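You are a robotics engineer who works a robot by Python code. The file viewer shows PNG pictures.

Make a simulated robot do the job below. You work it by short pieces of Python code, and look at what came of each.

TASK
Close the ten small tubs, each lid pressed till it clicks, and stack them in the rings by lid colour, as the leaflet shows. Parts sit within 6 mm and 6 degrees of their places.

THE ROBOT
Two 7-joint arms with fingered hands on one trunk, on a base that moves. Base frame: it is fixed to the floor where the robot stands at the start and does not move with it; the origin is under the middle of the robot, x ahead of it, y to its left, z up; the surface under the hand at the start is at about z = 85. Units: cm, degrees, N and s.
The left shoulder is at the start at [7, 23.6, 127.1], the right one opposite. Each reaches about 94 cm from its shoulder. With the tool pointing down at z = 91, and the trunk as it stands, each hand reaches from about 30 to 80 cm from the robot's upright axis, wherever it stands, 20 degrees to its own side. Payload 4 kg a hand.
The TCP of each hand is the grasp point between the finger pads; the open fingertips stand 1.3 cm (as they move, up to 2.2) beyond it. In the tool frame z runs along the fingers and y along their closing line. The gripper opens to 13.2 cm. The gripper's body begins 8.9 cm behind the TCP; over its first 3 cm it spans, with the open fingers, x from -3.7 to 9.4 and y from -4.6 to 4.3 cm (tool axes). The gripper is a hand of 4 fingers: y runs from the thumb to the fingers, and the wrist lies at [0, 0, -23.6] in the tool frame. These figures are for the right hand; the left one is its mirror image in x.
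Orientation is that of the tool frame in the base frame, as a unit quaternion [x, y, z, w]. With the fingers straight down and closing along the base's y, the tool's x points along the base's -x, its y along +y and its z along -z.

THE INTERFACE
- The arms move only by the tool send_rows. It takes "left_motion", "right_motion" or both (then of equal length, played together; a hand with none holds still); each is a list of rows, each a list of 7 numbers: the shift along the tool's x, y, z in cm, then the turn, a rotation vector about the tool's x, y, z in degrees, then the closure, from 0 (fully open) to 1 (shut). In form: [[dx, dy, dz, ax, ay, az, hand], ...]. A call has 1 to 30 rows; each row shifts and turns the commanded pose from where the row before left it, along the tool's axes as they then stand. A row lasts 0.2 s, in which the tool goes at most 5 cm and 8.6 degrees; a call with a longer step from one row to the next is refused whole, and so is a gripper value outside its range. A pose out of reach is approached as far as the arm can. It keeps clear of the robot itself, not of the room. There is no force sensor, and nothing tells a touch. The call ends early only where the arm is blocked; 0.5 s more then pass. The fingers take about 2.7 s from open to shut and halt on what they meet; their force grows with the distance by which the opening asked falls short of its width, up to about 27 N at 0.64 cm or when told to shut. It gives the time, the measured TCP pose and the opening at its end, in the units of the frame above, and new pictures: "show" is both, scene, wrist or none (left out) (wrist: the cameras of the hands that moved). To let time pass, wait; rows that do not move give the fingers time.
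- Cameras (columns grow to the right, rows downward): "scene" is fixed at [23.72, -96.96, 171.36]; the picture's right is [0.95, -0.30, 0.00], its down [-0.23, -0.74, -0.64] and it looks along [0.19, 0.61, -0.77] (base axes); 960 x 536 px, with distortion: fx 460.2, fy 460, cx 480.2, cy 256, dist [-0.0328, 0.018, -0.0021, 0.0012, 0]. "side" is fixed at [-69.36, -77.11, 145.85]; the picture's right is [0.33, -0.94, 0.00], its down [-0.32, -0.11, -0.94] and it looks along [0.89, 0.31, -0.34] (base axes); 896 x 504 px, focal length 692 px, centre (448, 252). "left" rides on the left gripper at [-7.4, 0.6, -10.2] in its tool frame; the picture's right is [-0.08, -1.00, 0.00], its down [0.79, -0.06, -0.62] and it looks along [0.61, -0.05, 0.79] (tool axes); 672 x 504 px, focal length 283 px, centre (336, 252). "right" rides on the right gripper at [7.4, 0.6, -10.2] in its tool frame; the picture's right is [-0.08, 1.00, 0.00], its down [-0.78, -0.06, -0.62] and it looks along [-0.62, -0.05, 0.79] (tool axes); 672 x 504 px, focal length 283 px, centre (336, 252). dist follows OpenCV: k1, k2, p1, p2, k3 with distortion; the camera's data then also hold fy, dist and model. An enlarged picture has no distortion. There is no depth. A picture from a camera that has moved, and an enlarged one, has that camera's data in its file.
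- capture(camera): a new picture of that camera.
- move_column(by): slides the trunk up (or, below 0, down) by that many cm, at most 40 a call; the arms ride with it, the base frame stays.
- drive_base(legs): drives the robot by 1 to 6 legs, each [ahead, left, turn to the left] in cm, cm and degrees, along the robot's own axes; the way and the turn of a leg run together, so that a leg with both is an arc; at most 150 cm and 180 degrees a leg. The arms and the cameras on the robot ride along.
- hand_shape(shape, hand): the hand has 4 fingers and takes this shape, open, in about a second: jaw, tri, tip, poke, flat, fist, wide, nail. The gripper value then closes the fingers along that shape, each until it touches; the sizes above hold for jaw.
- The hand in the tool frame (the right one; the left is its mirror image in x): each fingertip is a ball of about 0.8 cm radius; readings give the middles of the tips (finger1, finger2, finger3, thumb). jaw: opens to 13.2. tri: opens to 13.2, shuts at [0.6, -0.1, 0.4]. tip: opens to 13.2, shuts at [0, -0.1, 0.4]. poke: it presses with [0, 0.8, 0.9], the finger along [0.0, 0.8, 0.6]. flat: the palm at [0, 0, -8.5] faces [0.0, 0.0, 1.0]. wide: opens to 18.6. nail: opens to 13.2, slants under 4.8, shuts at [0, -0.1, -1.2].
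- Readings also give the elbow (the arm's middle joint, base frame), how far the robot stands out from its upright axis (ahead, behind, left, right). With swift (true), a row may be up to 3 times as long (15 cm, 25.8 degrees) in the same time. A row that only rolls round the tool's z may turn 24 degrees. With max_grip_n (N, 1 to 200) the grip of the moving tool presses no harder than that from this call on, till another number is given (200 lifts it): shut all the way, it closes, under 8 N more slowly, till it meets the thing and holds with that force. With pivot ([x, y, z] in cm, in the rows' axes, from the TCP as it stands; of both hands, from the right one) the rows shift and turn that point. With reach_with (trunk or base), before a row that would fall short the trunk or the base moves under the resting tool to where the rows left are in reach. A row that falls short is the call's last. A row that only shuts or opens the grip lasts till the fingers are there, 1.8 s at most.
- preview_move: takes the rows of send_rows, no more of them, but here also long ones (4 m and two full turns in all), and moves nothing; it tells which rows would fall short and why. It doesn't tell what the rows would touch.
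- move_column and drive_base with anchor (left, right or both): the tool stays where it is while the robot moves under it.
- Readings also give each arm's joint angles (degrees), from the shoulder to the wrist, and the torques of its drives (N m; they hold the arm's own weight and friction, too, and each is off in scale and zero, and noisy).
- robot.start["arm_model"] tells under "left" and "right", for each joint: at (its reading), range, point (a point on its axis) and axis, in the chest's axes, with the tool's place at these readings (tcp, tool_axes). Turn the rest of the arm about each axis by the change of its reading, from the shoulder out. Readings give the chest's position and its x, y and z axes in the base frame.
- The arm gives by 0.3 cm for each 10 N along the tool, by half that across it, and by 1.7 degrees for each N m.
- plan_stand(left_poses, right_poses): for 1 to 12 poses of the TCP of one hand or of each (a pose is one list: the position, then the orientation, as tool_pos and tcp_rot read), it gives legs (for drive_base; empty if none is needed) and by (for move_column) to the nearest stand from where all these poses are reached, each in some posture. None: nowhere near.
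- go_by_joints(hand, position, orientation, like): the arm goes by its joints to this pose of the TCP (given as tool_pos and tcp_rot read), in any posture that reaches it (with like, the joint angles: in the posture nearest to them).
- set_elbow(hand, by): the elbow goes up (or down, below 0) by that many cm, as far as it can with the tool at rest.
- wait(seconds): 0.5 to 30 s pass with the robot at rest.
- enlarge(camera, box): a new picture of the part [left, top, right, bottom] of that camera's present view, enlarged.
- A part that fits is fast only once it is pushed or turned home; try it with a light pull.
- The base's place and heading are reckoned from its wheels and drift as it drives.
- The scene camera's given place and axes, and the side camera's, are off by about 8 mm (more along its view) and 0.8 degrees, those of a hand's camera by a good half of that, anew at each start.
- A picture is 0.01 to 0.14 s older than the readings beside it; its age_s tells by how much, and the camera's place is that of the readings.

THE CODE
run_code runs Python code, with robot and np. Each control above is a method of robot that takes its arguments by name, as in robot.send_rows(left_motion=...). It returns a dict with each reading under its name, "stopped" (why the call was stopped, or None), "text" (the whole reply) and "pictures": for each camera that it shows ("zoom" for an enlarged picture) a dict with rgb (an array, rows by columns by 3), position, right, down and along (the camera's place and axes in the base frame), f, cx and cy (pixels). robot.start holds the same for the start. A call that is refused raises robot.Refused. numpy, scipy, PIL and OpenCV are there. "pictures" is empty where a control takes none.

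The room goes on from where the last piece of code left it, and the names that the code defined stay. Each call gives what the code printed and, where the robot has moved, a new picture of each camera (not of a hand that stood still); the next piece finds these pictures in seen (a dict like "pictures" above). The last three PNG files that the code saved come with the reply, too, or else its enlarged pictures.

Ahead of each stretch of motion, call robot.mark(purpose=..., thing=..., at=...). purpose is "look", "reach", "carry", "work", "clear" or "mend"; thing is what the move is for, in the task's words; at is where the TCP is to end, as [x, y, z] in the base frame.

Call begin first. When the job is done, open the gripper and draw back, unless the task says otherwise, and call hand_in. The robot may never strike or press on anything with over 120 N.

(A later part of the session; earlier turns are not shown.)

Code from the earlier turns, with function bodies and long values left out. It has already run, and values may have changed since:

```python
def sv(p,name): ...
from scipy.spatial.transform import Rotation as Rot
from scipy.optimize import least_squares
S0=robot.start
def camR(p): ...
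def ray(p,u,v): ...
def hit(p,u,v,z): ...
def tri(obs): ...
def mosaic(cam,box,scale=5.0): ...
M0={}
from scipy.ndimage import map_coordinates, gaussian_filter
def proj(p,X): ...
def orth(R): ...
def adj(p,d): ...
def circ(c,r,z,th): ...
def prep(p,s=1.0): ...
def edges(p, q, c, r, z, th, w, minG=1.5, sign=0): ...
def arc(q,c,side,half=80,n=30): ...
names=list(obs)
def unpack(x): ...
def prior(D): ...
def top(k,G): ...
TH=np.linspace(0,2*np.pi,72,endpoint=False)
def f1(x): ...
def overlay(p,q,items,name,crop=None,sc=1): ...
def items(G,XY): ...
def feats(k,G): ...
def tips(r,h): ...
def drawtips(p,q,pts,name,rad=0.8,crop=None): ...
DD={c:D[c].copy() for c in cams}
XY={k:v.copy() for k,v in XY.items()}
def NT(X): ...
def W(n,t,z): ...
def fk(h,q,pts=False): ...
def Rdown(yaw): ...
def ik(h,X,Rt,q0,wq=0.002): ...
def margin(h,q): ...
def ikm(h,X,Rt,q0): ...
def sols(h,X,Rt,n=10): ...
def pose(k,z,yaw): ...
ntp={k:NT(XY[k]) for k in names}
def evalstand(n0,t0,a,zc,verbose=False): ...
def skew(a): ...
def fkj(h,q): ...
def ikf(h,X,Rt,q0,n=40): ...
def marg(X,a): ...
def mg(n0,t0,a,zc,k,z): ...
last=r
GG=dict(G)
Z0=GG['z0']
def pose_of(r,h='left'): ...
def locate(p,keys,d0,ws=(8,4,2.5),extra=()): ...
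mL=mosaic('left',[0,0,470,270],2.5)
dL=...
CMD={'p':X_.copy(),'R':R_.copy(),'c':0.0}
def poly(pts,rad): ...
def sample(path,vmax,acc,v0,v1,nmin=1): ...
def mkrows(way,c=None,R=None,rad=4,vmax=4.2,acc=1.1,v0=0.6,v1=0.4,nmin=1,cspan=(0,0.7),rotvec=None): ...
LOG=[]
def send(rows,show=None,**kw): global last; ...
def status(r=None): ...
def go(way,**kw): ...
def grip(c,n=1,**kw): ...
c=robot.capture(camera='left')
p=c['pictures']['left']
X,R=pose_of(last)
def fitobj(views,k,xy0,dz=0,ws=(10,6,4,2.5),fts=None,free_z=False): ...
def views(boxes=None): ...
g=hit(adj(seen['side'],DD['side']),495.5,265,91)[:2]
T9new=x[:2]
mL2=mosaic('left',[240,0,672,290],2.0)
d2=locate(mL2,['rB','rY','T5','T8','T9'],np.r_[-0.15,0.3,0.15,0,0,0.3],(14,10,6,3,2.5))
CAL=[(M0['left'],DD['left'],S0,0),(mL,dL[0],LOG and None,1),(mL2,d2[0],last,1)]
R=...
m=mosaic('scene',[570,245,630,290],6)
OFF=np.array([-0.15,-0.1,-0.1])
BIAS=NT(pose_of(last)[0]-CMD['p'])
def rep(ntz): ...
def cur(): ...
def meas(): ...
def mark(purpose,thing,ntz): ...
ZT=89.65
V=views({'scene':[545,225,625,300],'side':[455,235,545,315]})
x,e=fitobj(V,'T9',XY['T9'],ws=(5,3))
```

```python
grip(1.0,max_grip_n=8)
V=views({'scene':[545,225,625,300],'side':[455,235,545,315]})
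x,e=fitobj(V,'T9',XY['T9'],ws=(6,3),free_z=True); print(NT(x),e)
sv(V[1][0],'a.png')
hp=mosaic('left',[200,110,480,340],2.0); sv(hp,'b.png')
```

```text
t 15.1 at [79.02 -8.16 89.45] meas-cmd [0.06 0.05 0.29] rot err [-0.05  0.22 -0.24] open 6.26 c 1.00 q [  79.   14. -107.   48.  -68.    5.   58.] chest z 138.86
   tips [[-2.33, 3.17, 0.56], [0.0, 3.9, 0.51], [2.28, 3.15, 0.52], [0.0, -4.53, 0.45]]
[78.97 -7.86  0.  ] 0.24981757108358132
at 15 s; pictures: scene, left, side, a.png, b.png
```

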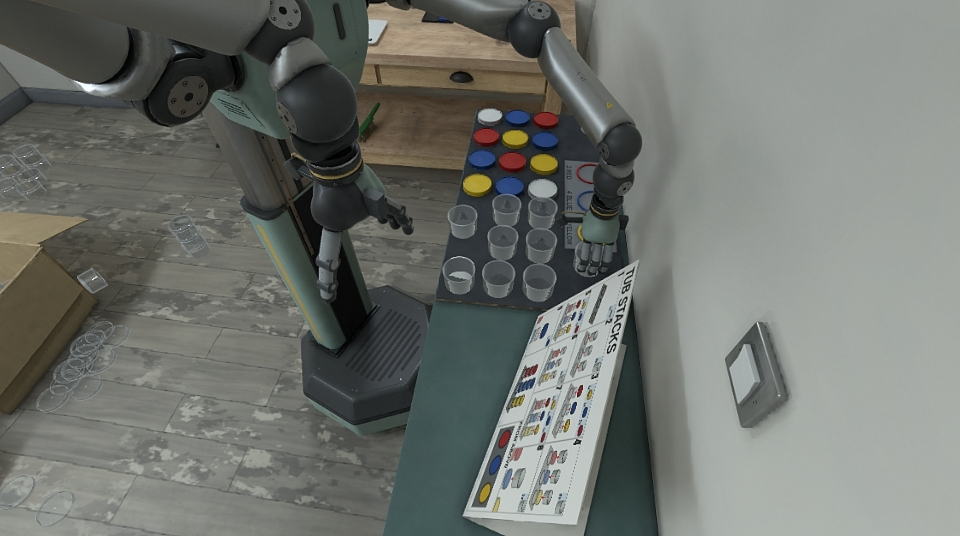

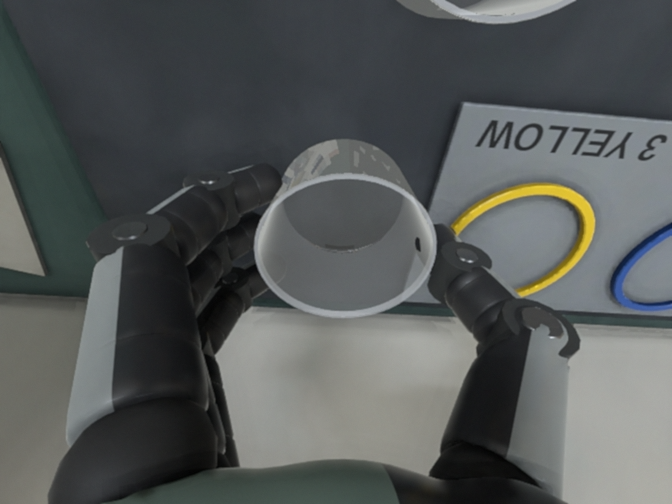

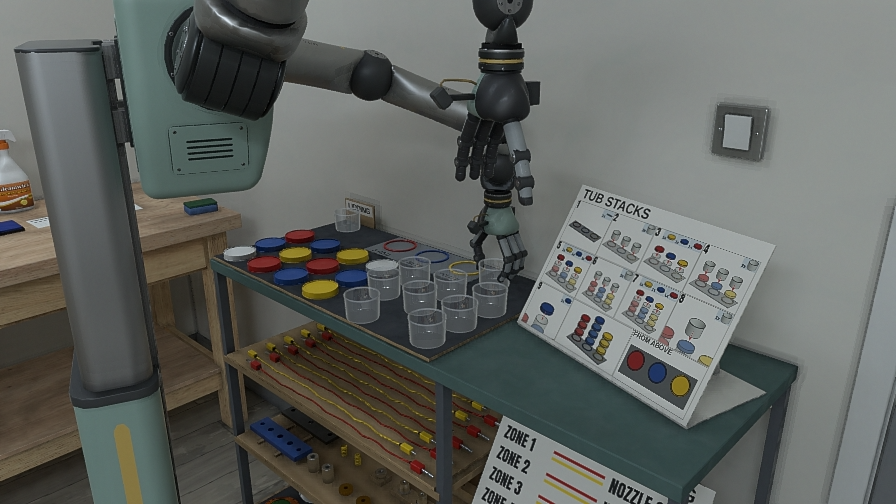

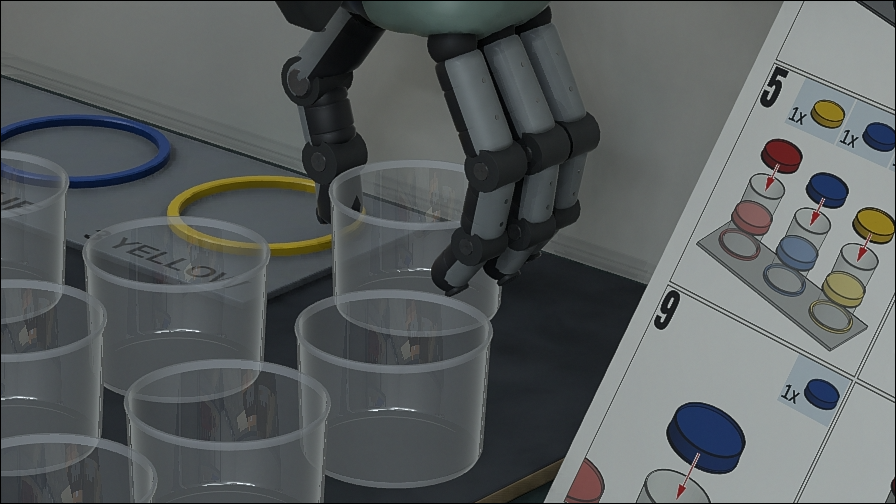

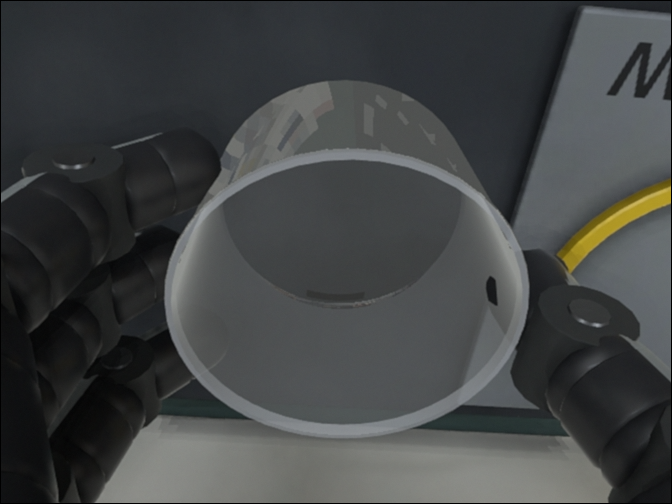

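```python
def inhand(r=None):
    r=r or last; T=np.array(r['left_fingertips'])
    s=least_squares(lambda x:np.linalg.norm(T[:,:2]-x[:2],axis=1)-x[2],[0,0,4.3]); X,R=pose_of(r)
    return NT(R@np.r_[s.x[:2],0])[:2],s.x[2]-0.8
def rebias():
    global BIAS
    BIAS=NT(pose_of(last)[0]-CMD['p'])
rebias(); o,rr=inhand(); print(o,rr)
HOLD=meas()[2]-Z0
tg=ntp['rY']-o
mark('carry','tub',[*tg,86.3+HOLD])
a=meas()
go([[a[0],a[1],92.5],[*tg,92.5],[*tg,87.1+HOLD]],rad=2.5,vmax=2.5)
V=views({'scene':[560,185,640,265],'side':[430,215,520,295]})
x,e=fitobj(V,'T9',XY['rY'],dz=1.0,ws=(8,6,3),free_z=True); print('tub',NT(x),e,'ring',ntp['rY'],'pred',meas()[:2]+inhand()[0],meas()[2]-HOLD-Z0)
overlay(*V[1],[(x[:2],GG['rt'],Z0+GG['ht']+x[2]),(x[:2],GG['rb'],Z0+x[2])],'a.png')
```

```text
[-0.04  0.33] 3.39842848284614
t 17.0 at [81.23  2.14 90.45] meas-cmd [0.08 0.05 0.25] rot err [-0.07  0.34 -0.24] open 5.91 c 1.00 q [  80.   29. -107.   60.  -67.    4.   54.] chest z 139.04
tub [81.18  2.39  1.22] 0.4070857826293583 ring [81.17  2.47] pred [81.19  2.41] 1.0
at 17 s; pictures: scene, left, side, a.png
```

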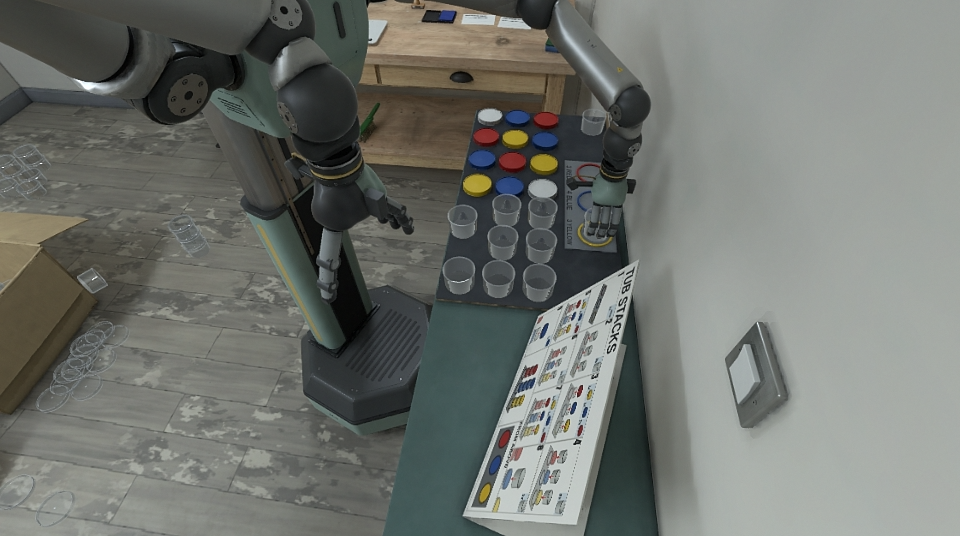

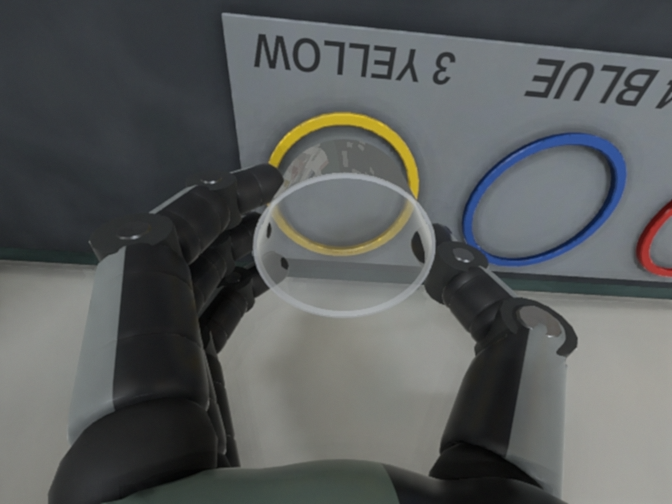

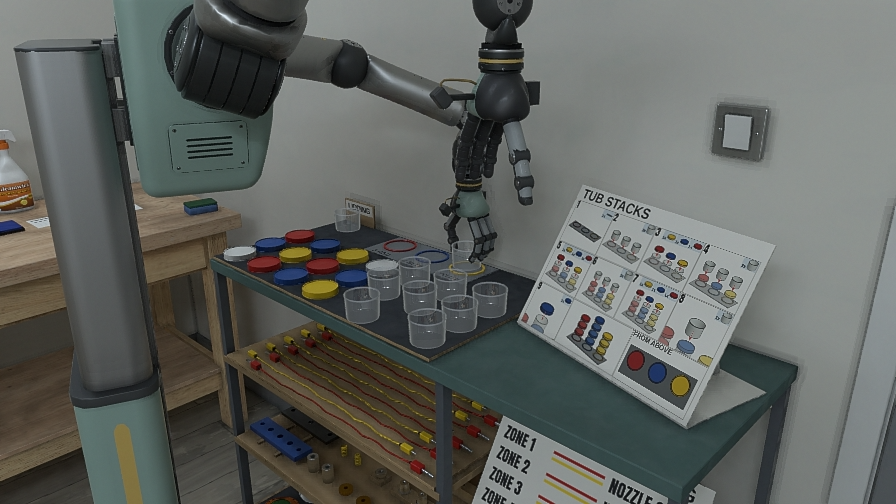

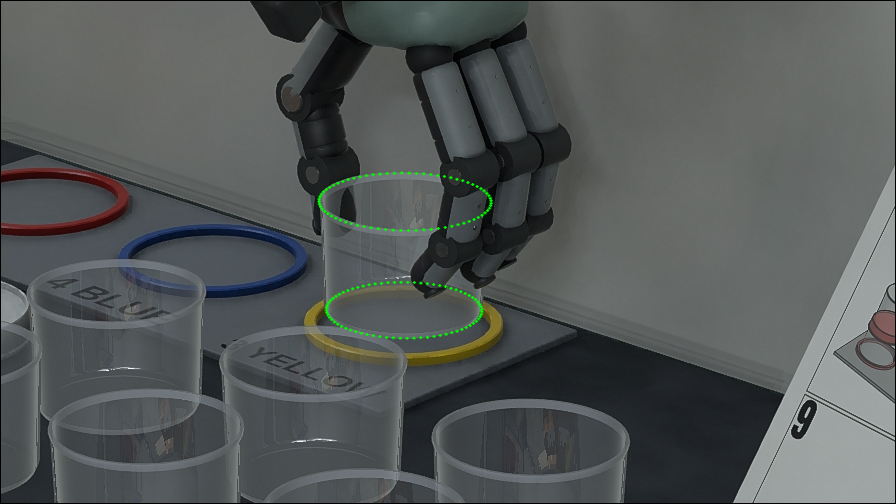

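```python
rebias(); a=meas()
go([[a[0],a[1]+0.07,a[2]-0.97]],vmax=0.6)
x,e=fitobj(views({'scene':[560,185,640,265],'side':[430,215,520,295]}),'T9',XY['rY'],dz=0.3,ws=(6,3),free_z=True); print('tub',NT(x),e)
mark('clear','tub',[a[0],a[1],94])
grip(0.32)
mark('reach','tub',[*ntp['T3'],93.8])
a=cur()
go([[a[0],a[1],96],[*ntp['T3'],96],[*ntp['T3'],93.8]],rad=3)
V=views({'scene':[515,170,640,265],'side':[385,215,520,305]})
x,e=fitobj(V,'T9',XY['rY'],dz=0.3,ws=(6,3),free_z=True); print('placed tub',NT(x),e)
y,e=fitobj(V,'T3',XY['T3'],ws=(6,3)); print('next',NT(y),e,ntp['T3'])
overlay(*V[1],[(x[:2],GG['rt'],Z0+GG['ht']+x[2]),(x[:2],GG['rb'],Z0+x[2])],'a.png')
```

```text
t 17.8 at [81.37  2.26 89.71] meas-cmd [0.22 0.1  0.48] rot err [-0.14  0.09 -0.24] open 5.91 c 1.00 q [  80.   29. -107.   58.  -66.    4.   54.] chest z 139.03
tub [81.26  2.71  0.19] 0.42738640614199586
t 19.5 at [81.12  2.23 89.53] meas-cmd [-0.03  0.07  0.3 ] rot err [-0.05  0.22 -0.24] open 8.98 c 0.32 q [  80.   29. -107.   58.  -66.    3.   54.] chest z 139.02
   tips [[-2.32, 5.2, 0.48], [-0.05, 5.28, 0.5], [2.27, 5.2, 0.53], [0.07, -5.53, 0.47]]
t 22.2 at [67.65  6.02 93.87] meas-cmd [0.14 0.2  0.32] rot err [-0.05  0.22 -0.24] open 8.99 c 0.32 q [  81.   48. -102.  102.  -72.  -10.   75.] chest z 139.07
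placed tub [81.24  2.68  0.21] 0.34183179851767326
next [67.59  5.87 -0.  ] 0.26339616387716724 [67.58  5.87]
at 22 s; pictures: scene, left, side, a.png
```

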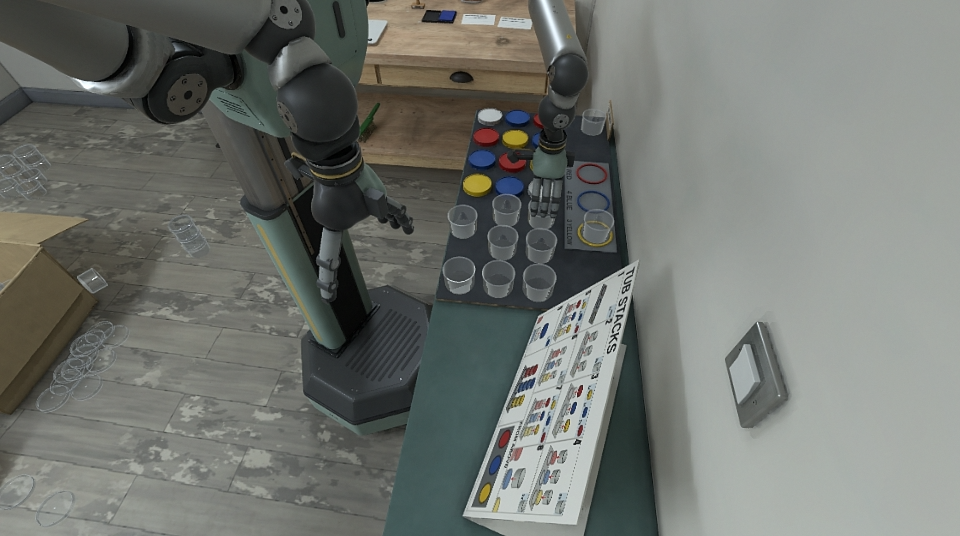

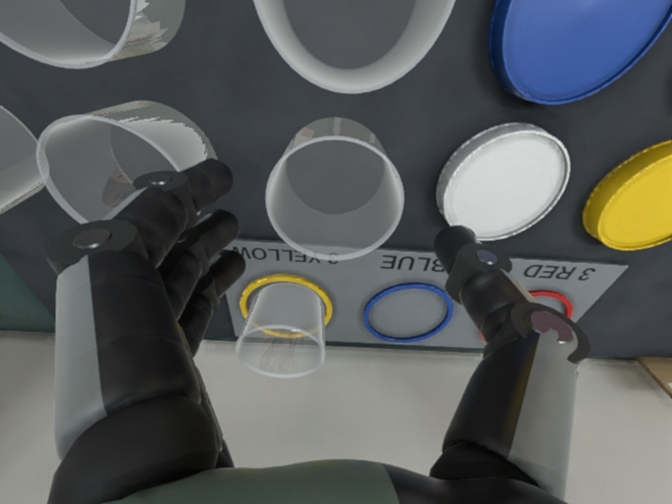

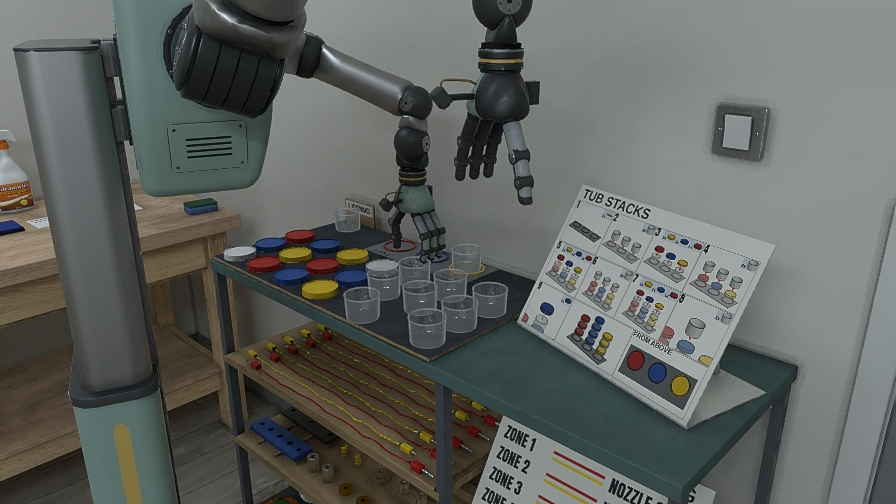

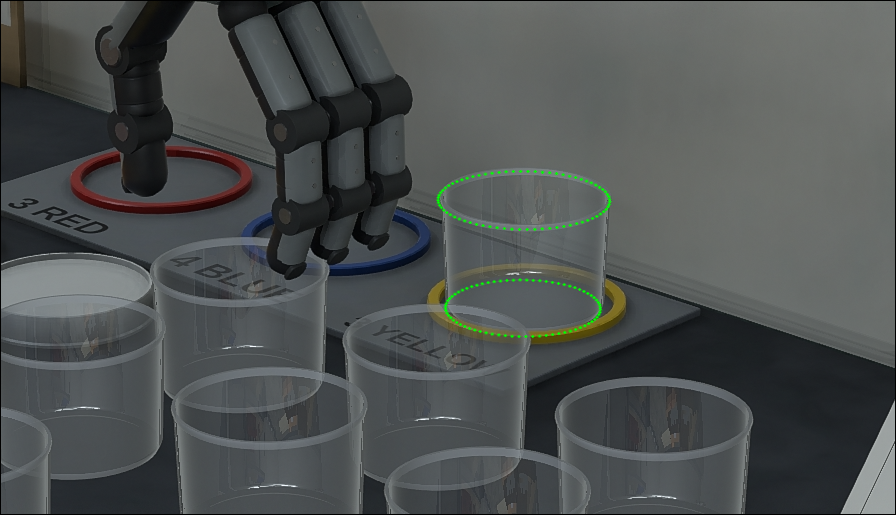

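```python
RIM=[('far',GG['rt'],Z0+GG['ht'],-1,110)]
for nm,vv in [('both',V)]:
    print(NT(fitobj(vv,'T9',XY['rY'],dz=0.25,ws=(6,3),fts=RIM,free_z=True)[0]))
for dz in (0.2,0.3): print(dz,[NT(fitobj([v],'T9',XY['rY'],dz=dz,ws=(6,3),fts=RIM)[0]) for v in V])
print('ring',NT(fitobj(V,'rY',XY['rY'],ws=(3,2),free_z=True)[0]),NT(fitobj(V,'rB',XY['rB'],ws=(3,2),free_z=True)[0]))
def zoomov(v,its,name,pad=25,sc=3):
    u=np.concatenate([proj(v[1],circ(c,r,z,TH)) for c,r,z in its]); lo=np.maximum(u.min(0)-pad,0); hi=u.max(0)+pad
    overlay(*v,its,name,crop=(*lo,*hi),sc=sc)
its=[(x[:2],GG['rt'],Z0+GG['ht']+x[2]),(x[:2],GG['rb'],Z0+x[2]),(XY['rY'],GG['ro'],Z0+GG['zr']),(XY['rY'],GG['ri'],Z0+GG['zr'])]
zoomov(V[0],its,'a.png'); zoomov(V[1],its,'b.png')
```

```text
[81.19  2.51  0.4 ]
0.2 [array([81.25,  2.71,  0.2 ]), array([81.6 ,  2.94,  0.2 ])]
0.3 [array([81.22,  2.61,  0.3 ]), array([81.39,  2.75,  0.3 ])]
ring [81.17  2.52 -0.04] [81.18 14.07 -0.04]
at 22 s; pictures: a.png, b.png
```

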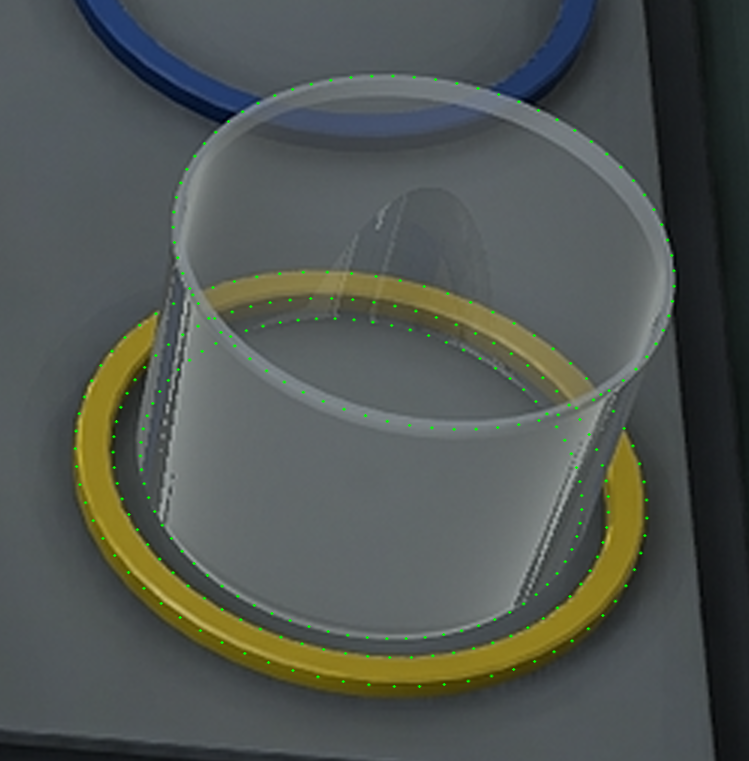

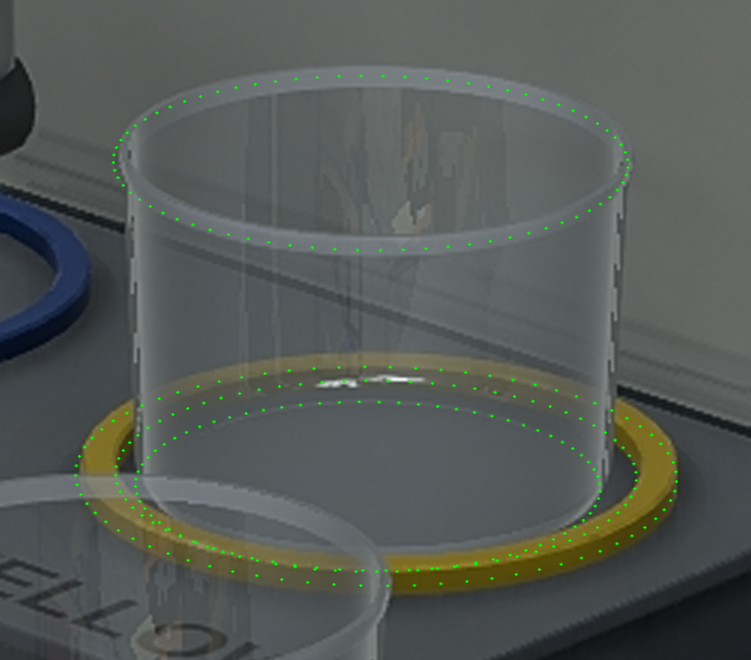

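```python
def chroma(p,col):
    a=p['rgb'].astype(np.float32); Rr,Gg,Bb=a[...,0],a[...,1],a[...,2]; s=a.sum(2)+30
    v={'R':Rr-(Gg+Bb)/2,'B':Bb-(Rr+Gg)/2,'Y':(Rr+Gg)/2-Bb}[col]/s*300
    q={k:p[k] for k in p if k!='g'}; q['g']=np.repeat(gaussian_filter(v,1.0)[...,None],3,2); return q
def fitgen(vs,build,x0,ws=(6,4,2.5),pw=None,minG=1.5):
    x=np.array(x0,float); pw=np.zeros(len(x)) if pw is None else np.array(pw)
    for w in ws:
        E=[]
        for p,q in vs:
            for j,(c,sd,r,z,sg,hf) in enumerate(build(x)):
                th,uv,n,st=edges(p,q,c,r,z,arc(q,c,sd,hf,36),w,sign=sg,minG=minG)
                if len(th)>3: E.append((q,j,th,uv,n))
        def f(y):
            B=build(y); return np.r_[np.concatenate([((proj(q,circ(B[j][0],B[j][2],B[j][3],th))-uv)*n).sum(1) for q,j,th,uv,n in E]),(y-x0)*pw]
        s=least_squares(f,x,loss='cauchy',f_scale=0.7); x=s.x
    return x,np.median(np.abs(s.fun[:-len(x)])),len(s.fun)
V0=[(M0[c],adj(M0[c],DD[c])) for c in ('scene','side')]
for k in ('rR','rB','rY'):
    vs=[(chroma(p,k[1]),q) for p,q in V0]
    b=lambda x:[(x[:2],'far',x[2],Z0+x[4],-1,85),(x[:2],'near',x[3],Z0+x[4],1,85),(x[:2],'near',x[2],Z0+x[5],-1,85),(x[:2],'far',x[3],Z0+x[5],1,85)]
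    y,e,n=fitgen(vs,b,np.r_[XY[k],4.25,3.75,0.7,0.4]); print(k,NT(y[:2]),y[2:],round(e,2),n); XY[k]=y[:2]; ntp[k]=NT(y[:2])
LD={}
for k in ['R1','R2','R3','B1','B2','B3','B4','Y1','Y2','Y3']:
    vs=[(chroma(p,k[0]),q) for p,q in V0]
    b=lambda x:[(x[:2],'far',x[2],Z0+x[4],-1,85),(x[:2],'near',x[3],Z0+x[5],-1,85)]
    y,e,n=fitgen(vs,b,np.r_[XY[k],3.8,3.9,1.35,0.0]); print(k,NT(y[:2]),NT(y[:2]-XY[k]),y[2:],round(e,2),n); LD[k]=y
```

```text
rR [81.12 25.32] [4.23 3.76 0.74 0.39] 0.25 293
rB [81.11 13.81] [4.23 3.77 0.74 0.38] 0.27 287
rY [81.11  2.3 ] [4.25 3.75 0.75 0.38] 0.28 292
R1 [67.64 49.92] [0.01 0.1 ] [ 3.72  3.95  1.32 -0.06] 0.23 148
R2 [49.78 38.94] [0.03 0.08] [ 3.71  3.94  1.31 -0.09] 0.22 150
R3 [58.59 27.91] [0.02 0.09] [ 3.71  3.94  1.32 -0.07] 0.19 145
B1 [58.62 49.93] [0.01 0.15] [ 3.73  3.94  1.31 -0.07] 0.23 147
B2 [67.62 38.89] [0.04 0.09] [ 3.7   3.94  1.35 -0.05] 0.23 138
B3 [49.76 27.91] [0.01 0.08] [ 3.72  3.94  1.3  -0.06] 0.2 147
B4 [58.58 16.89] [-0.02 -0.  ] [ 3.71  3.94  1.32 -0.05] 0.21 133
Y1 [58.61 38.87] [-0.01 -0.06] [ 3.73  3.96  1.33 -0.05] 0.29 133
Y2 [67.61 27.89] [-0.02  0.  ] [ 3.71  3.97  1.33 -0.07] 0.21 142
Y3 [49.76 16.9 ] [-0.    0.03] [ 3.87  3.95  1.36 -0.09] 0.23 111
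at 22 s; pictures: none, as the robot has not moved
```

```python
for k,y in LD.items(): XY[k]=y[:2]; ntp[k]=NT(y[:2])
ZM=86.0; ZP=86.45
def pick_tub(k):
    global HOLD
    rebias(); p=ntp[k]+[0,-0.08]
    mark('reach','tub',[*p,ZT])
    go([[*p,ZT]],vmax=1.6,c=0.35,cspan=(0,0.3))
    grip(1.0,max_grip_n=8); rebias(); HOLD=meas()[2]-ZM
def carry(thing,xy,zb,zvia,gap=0.9,via=None,rad=3.5):
    o,_=inhand(); a=cur(); tg=xy-o
    mark('carry',thing,[*tg,zb+HOLD])
    if via is None: way=[[a[0],a[1],zvia+HOLD],[*tg,zvia+HOLD]]
    else: way=[[a[0],a[1],via[0]+HOLD]]+[[*v[:2],v[2]+HOLD] for v in via[1:]]+[[*tg,zvia+HOLD]]
    go(way+[[*tg,zb+gap+HOLD]],rad=rad); rebias()
    print('   held at',meas()[:2]+inhand()[0],'target',xy,'bottom',round(meas()[2]-HOLD,2),'r',round(inhand()[1],2))
def setdown(xy,zb,corr=(0,0)):
    tg=xy-inhand()[0]-np.array(corr); a=cur()
    go([[*tg,a[2]-0.25],[*tg,zb+HOLD-0.08]],vmax=0.45,v0=0.3,v1=0.25,rad=0.1)
pick_tub('T3')
carry('tub',ntp['rB'],ZP,89.5)
V=views({'scene':[560,160,640,240],'side':[395,205,485,285]})
print('seen',NT(fitobj(V,'T3',XY['rB'],dz=meas()[2]-HOLD-ZM,ws=(6,3),fts=RIM,free_z=True)[0]))
```

```text
t 23.6 at [67.54  5.79 89.58] meas-cmd [0.1  0.2  0.25] rot err [-0.05  0.22 -0.24] open 8.56 c 0.35 q [  77.   46. -105.   98.  -67.  -12.   72.] chest z 139.12
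t 25.1 at [67.55  5.78 89.6 ] meas-cmd [0.11 0.19 0.27] rot err [-0.16  0.2  -0.24] open 6.48 c 1.00 q [  77.   46. -105.   98.  -67.  -12.   72.] chest z 139.12
   tips [[-2.26, 3.45, 0.5], [-0.05, 4.06, 0.47], [2.29, 3.38, 0.52], [0.02, -4.67, 0.42]]
t 27.3 at [81.41 13.35 90.84] meas-cmd [0.36 0.04 0.16] rot err [-0.14  0.09 -0.24] open 6.04 c 1.00 q [  81.   45. -107.   69.  -66.    2.   48.] chest z 138.85
   held at [81.5  13.71] target [81.11 13.81] bottom 87.24 r 3.36
seen [81.01 14.14  1.07]
at 27 s; pictures: scene, left, side, 110_zoom.png, 111_zoom.png
```

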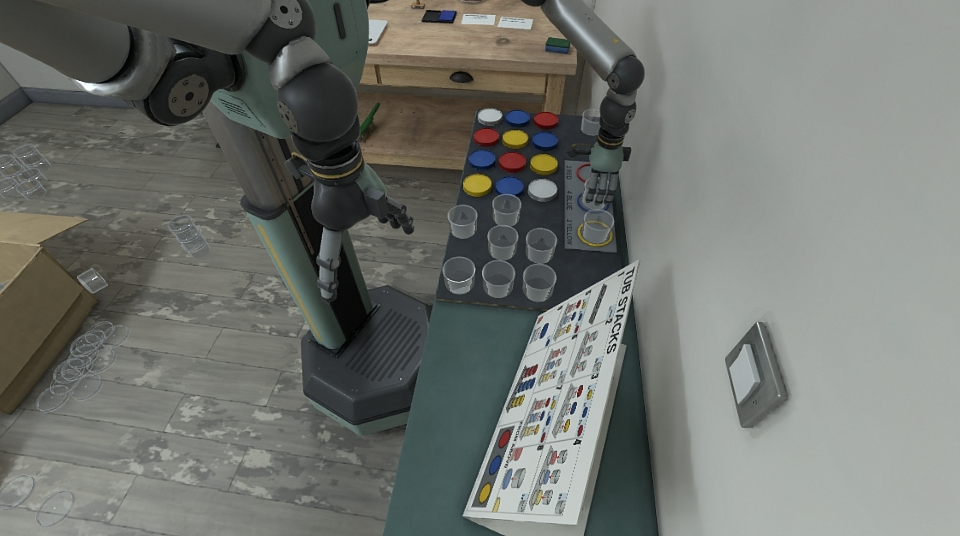

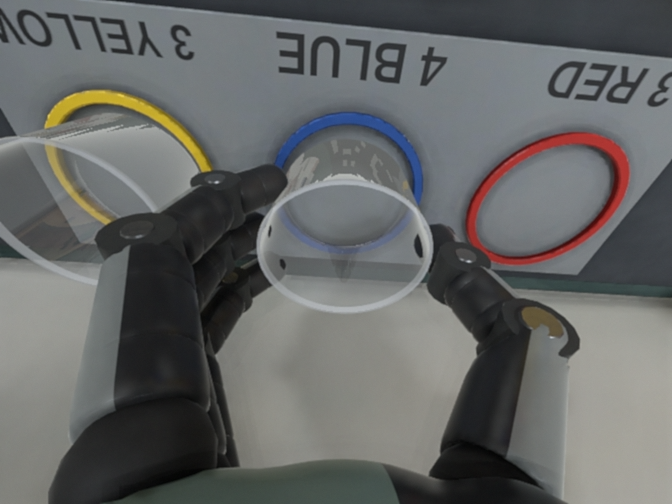

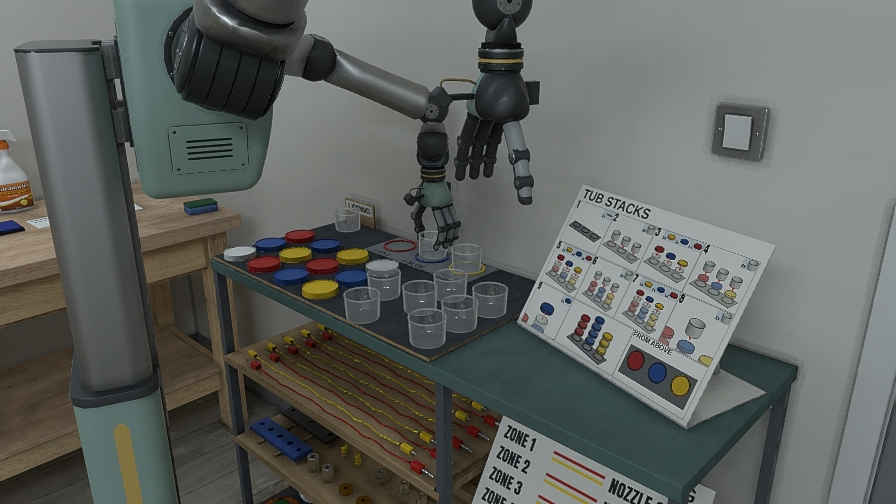

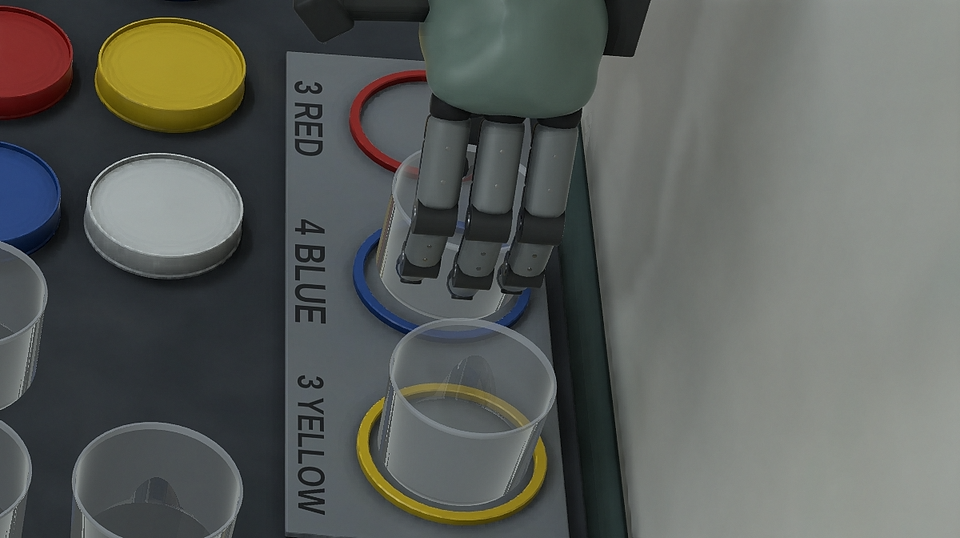

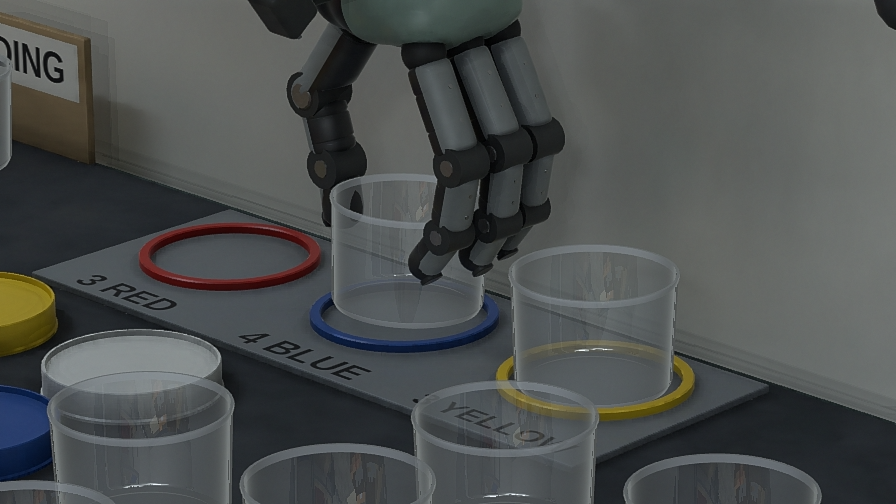

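```python
pc=S0['pictures']['left']; X_,R_=pose_of(S0)
MR=R_.T@orth(camR(pc)).T; MP=R_.T@(np.array(pc['position'])-X_); print(MR,MP)
def settle():
    global last
    p=robot.capture(camera='left')['pictures']['left']; R=orth(camR(p)).T@MR.T; X=np.array(p['position'])-R@MP
    last=dict(last); last['left_tool_pos']=list(X); last['left_tcp_rot']=list(Rot.from_matrix(R).as_quat()); return p
settle(); status()
def ringf(k): return [(XY[k],'far',4.24,Z0+0.74,-1,85),(XY[k],'near',3.76,Z0+0.74,1,85),(XY[k],'near',4.24,Z0+0.385,-1,85),(XY[k],'far',3.76,Z0+0.385,1,85)]
def locate2(p,groups,d0,ws=(10,6,3,2.5),pw=(1,1,1,3,3,3)):
    # groups: (colour or None, [features])
    d=np.array(d0,float); ims={c:(p if c is None else chroma(p,c)) for c,_ in groups}
    for w in ws:
        q=adj(p,d); E=[]
        for col,fs in groups:
            for c,sd,r,z,sg,hf in fs:
                th,uv,n,st=edges(ims[col],q,c,r,z,arc(q,c,sd,hf,30),w,sign=sg,minG=3 if col else 1.5)
                if len(th)>3: E.append((circ(c,r,z,th),uv,n))
        Xs=np.concatenate([e[0] for e in E]); U=np.concatenate([e[1] for e in E]); N=np.concatenate([e[2] for e in E])
        s=least_squares(lambda x:np.r_[((proj(adj(p,x),Xs)-U)*N).sum(1),(x-d0)*np.array(pw)],d,loss='cauchy',f_scale=0.7); d=s.x
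    return d,np.median(np.abs(s.fun[:-6])),len(Xs)
hp=mosaic('left',[0,60,672,340],2.0)
d,e,n=locate2(hp,[(k[1],ringf(k)) for k in ('rR','rB','rY')],np.r_[W(*OFF),0,0,0.3],ws=(14,8,4,2.5),pw=(.3,.3,.3,.5,.5,.5)); Rc=orth(camR(hp)); print(NT(d[:3]),NT(d[3:]),Rc@d[3:],e,n)
q=adj(hp,d)
FULL=[('far',GG['rt'],Z0+GG['ht'],-1,100),('near',GG['rt'],Z0+GG['ht']-0.1,-1,60)]
x,e=fitobj([(hp,q)],'T3',W(*(meas()[:2]+inhand()[0]),0)[:2],dz=meas()[2]-HOLD-ZM,ws=(14,8,4,2.5),fts=FULL,free_z=True); print('held',NT(x),e,'pred',meas()[:2]+inhand()[0],meas()[2]-HOLD-ZM)
overlay(hp,q,[(c,r,z) for k in ('rR','rB','rY') for c,_,r,z,_,_ in ringf(k)[:2]]+[(x[:2],GG['rt'],Z0+GG['ht']+x[2]),(x[:2],GG['rb'],Z0+x[2])],'a.png')
```

```text
[[-0.08  0.79  0.61]
 [-1.   -0.06 -0.04]
 [ 0.   -0.62  0.79]] [ -7.28   0.58 -10.31]
t 27.3 at [81.2  13.3  90.66] meas-cmd [ 0.15 -0.01 -0.02] rot err [ 0.15  0.03 -0.27] open 6.04 c 1.00 q [  81.   45. -107.   69.  -66.    2.   48.] chest z 138.85
[-0.28 -0.13  0.21] [-0.13 -0.3   0.39] [-0.29  0.12 -0.4 ] 0.4061262550300164 264
held [81.28 13.65  1.13] 0.7625721143905836 pred [81.29 13.66] 1.0623296913419153
at 27 s; pictures: a.png
```

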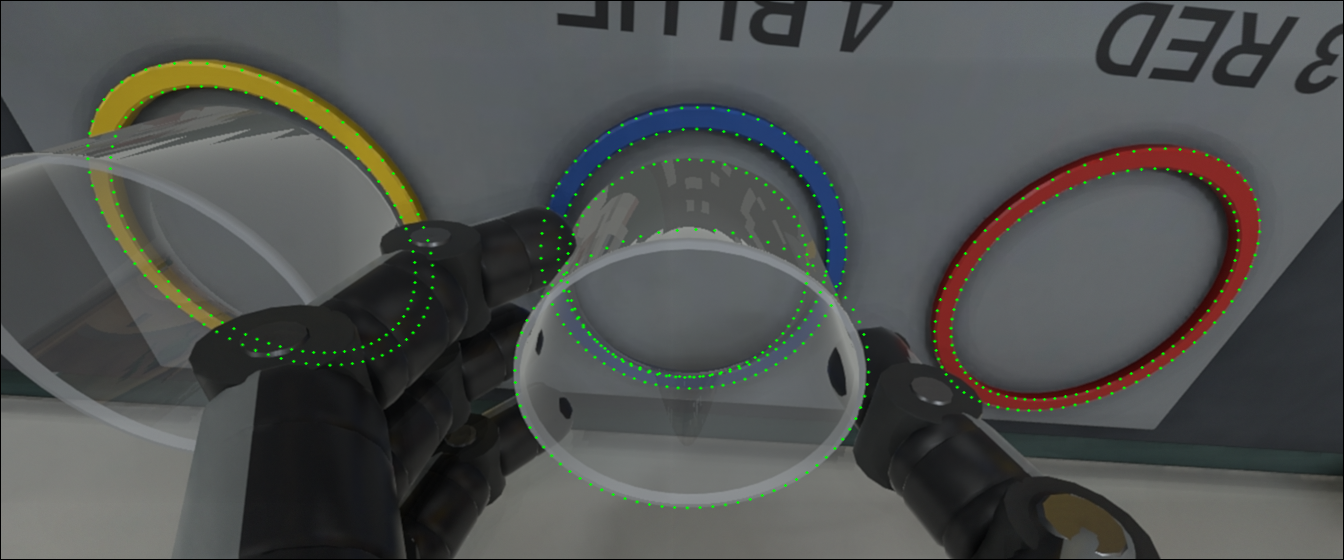

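```python
MP=np.array([-7.4,0.6,-10.22]); settle(); rebias(); status()
zt=meas()[2]-HOLD+4.93
y,e,n=fitgen([(hp,q)],lambda x:[(x[:2],'far',x[2],zt,-1,100),(x[:2],'near',x[2],zt-0.1,-1,60)],np.r_[x[:2],3.55],ws=(8,4,2.5)); print(NT(y[:2]),y[2],e,zt)
corr=NT(y[:2])-(meas()[:2]+inhand()[0]); print(corr)
setdown(ntp['rB'],ZP,corr)
def leave(thing,nxt,p,zh,zvia,c0,c1,rad=3.5,via=()):
    a=cur(); mark('clear',thing,[a[0],a[1],zvia]); grip(c0)
    mark('reach',nxt,[*p,zh])
    go([[a[0],a[1],zvia]]+list(via)+[[*p,zvia if not via else via[-1][2]],[*p,zh]],rad=rad,c=c1,cspan=(0.3,0.8)); settle()
leave('tub','tub',ntp['T10']+[0,-0.08],95.0,96.5,0.35,0.34)
V=views({'scene':[555,100,640,250],'side':[320,195,500,290]})
ST={}
for k in ('rY','rB'):
    x,e=fitobj(V,'T9',XY[k],dz=0.4,ws=(6,3),fts=RIM,free_z=True); print(k,NT(x),e,ntp[k]); ST[k]=NT(x[:2])
y,e=fitobj(V,'T10',XY['T10'],ws=(6,3)); print('next',NT(y),e,ntp['T10'])
sv(V[1][0],'a.png')
```

```text
t 27.3 at [81.32 13.32 90.75] meas-cmd [0.27 0.01 0.06] rot err [ 0.15  0.03 -0.27] open 6.04 c 1.00 q [  81.   45. -107.   69.  -66.    2.   48.] chest z 138.85
[81.38 13.57] 3.5508782629786078 0.5955247348706836 92.07808454068748
[-0.03 -0.1 ]
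t 28.2 at [80.86 13.66 90.03] meas-cmd [0.08 0.12 0.12] rot err [-0.14  0.09 -0.24] open 6.03 c 1.00 q [  80.   45. -107.   70.  -65.    2.   48.] chest z 138.86
t 29.8 at [80.88 13.63 90.  ] meas-cmd [0.1  0.08 0.09] rot err [-0.14  0.09 -0.24] open 8.68 c 0.35 q [  80.   45. -107.   70.  -65.    2.   48.] chest z 138.85
   tips [[-2.28, 5.11, 0.63], [-0.03, 5.14, 0.56], [2.37, 4.94, 0.55], [-0.03, -5.36, 0.42]]
t 33.8 at [82.   47.63 95.1 ] meas-cmd [0.24 0.1  0.16] rot err [-0.25  0.06 -0.24] open 8.69 c 0.34 q [  85.   66. -115.   45.  -66.   19.    6.] chest z 138.89
rY [81.2   2.52  0.38] 0.270160914205811 [81.11  2.3 ]
rB [81.07 13.92  0.4 ] 0.28796817903237015 [81.11 13.81]
next [82.04 47.63  0.  ] 0.2635992977452192 [82.03 47.61]
at 34 s; pictures: scene, left, side, a.png
```

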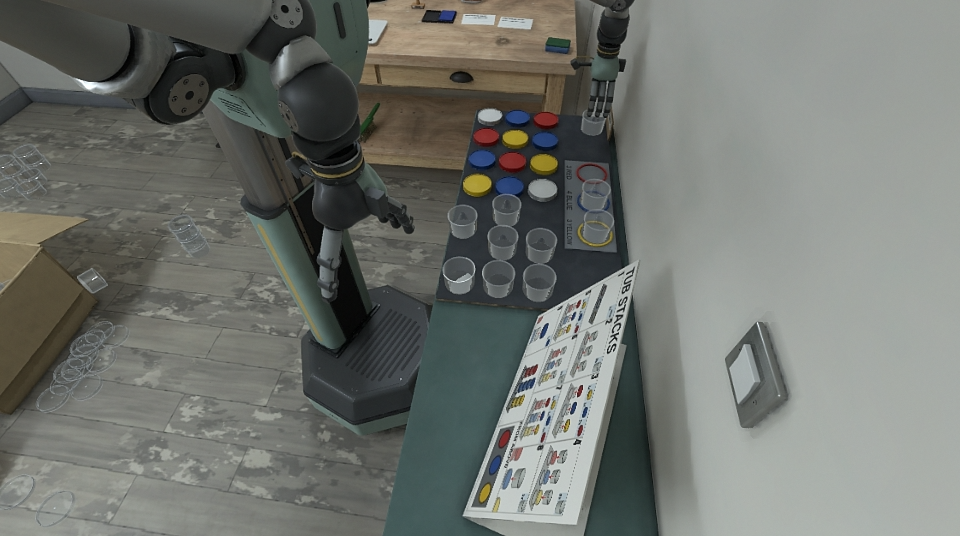

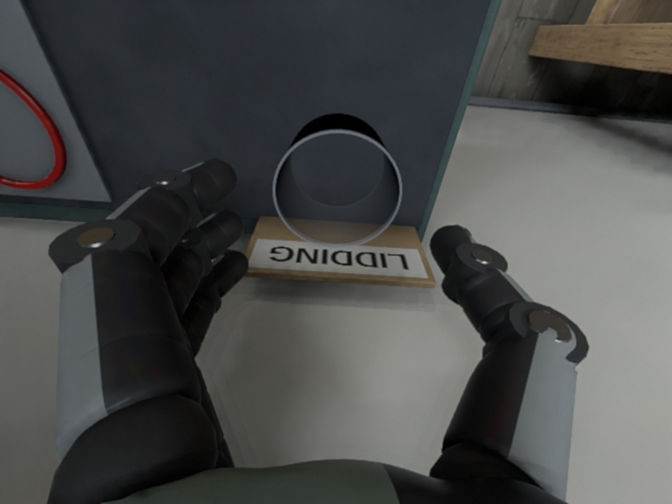

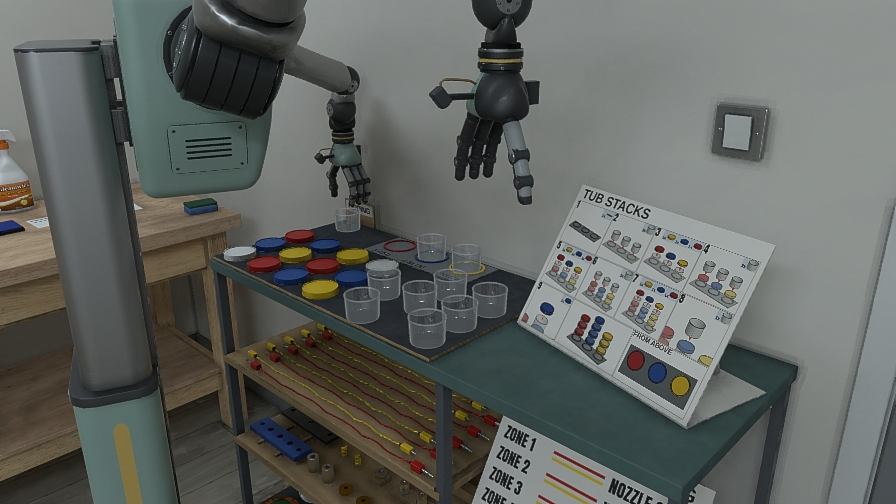

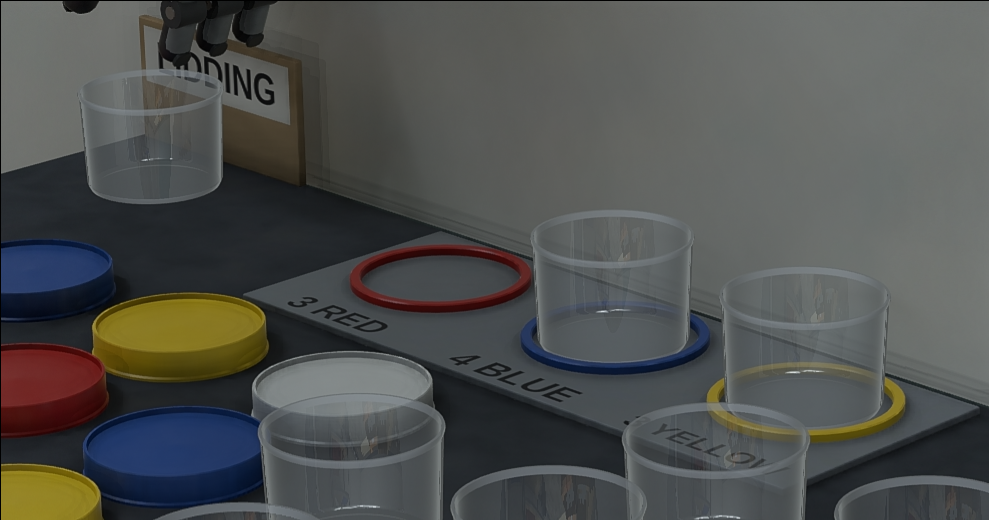

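```python
DH=d.copy()
def handview(box=[150,60,530,345],s=1.8):
    m=mosaic('left',box,s); return (m,adj(m,DH))
def handrim(v,xy,zt,ws=(12,8,4,2.5)):
    y,e,n=fitgen([v],lambda x:[(x[:2],'far',x[2],zt,-1,100),(x[:2],'near',x[2],zt-0.1,-1,60)],np.r_[W(*xy,0)[:2],3.55],ws=ws,pw=[0,0,30]); return NT(y[:2]),round(y[2],2),round(e,2)
hv=handview(); h=handrim(hv,ntp['T10'],ZM+4.95); print(h,ntp['T10'])
if np.linalg.norm(h[0]-ntp['T10'])<0.35:
    pick_tub('T10')
    carry('tub',ntp['rR'],ZP,89.0,via=[88.5,[81.2,40,89.0]]); settle(); rebias()
    hv=handview(); pr=meas()[:2]+inhand()[0]; h=handrim(hv,pr,meas()[2]-HOLD+4.95); print(h,pr)
```

```text
(array([82.05, 47.63]), np.float64(3.66), np.float64(0.24)) [82.03 47.61]
t 35.1 at [81.95 47.47 89.71] meas-cmd [0.18 0.05 0.15] rot err [-0.25  0.06 -0.24] open 8.69 c 0.35 q [  75.   61. -114.   38.  -59.   24.    7.] chest z 138.89
t 36.8 at [81.96 47.49 89.75] meas-cmd [0.19 0.07 0.19] rot err [-0.25  0.06 -0.24] open 6.34 c 1.00 q [  75.   61. -114.   38.  -59.   23.    7.] chest z 138.89
   tips [[-2.27, 3.4, 0.59], [-0.01, 3.96, 0.48], [2.3, 3.24, 0.59], [-0.01, -4.61, 0.34]]
t 39.5 at [81.18 25.01 91.22] meas-cmd [0.14 0.07 0.31] rot err [-0.14  0.09 -0.24] open 5.97 c 1.00 q [  81.   57. -108.   70.  -64.    4.   37.] chest z 139.26
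   held at [81.25 25.34] target [81.12 25.32] bottom 87.47 r 3.32
(array([81.53, 25.35]), np.float64(3.71), np.float64(0.51)) [81.4  25.36]
at 39 s; pictures: scene, left, side, 141_zoom.png, 142_zoom.png, 143_zoom.png
```

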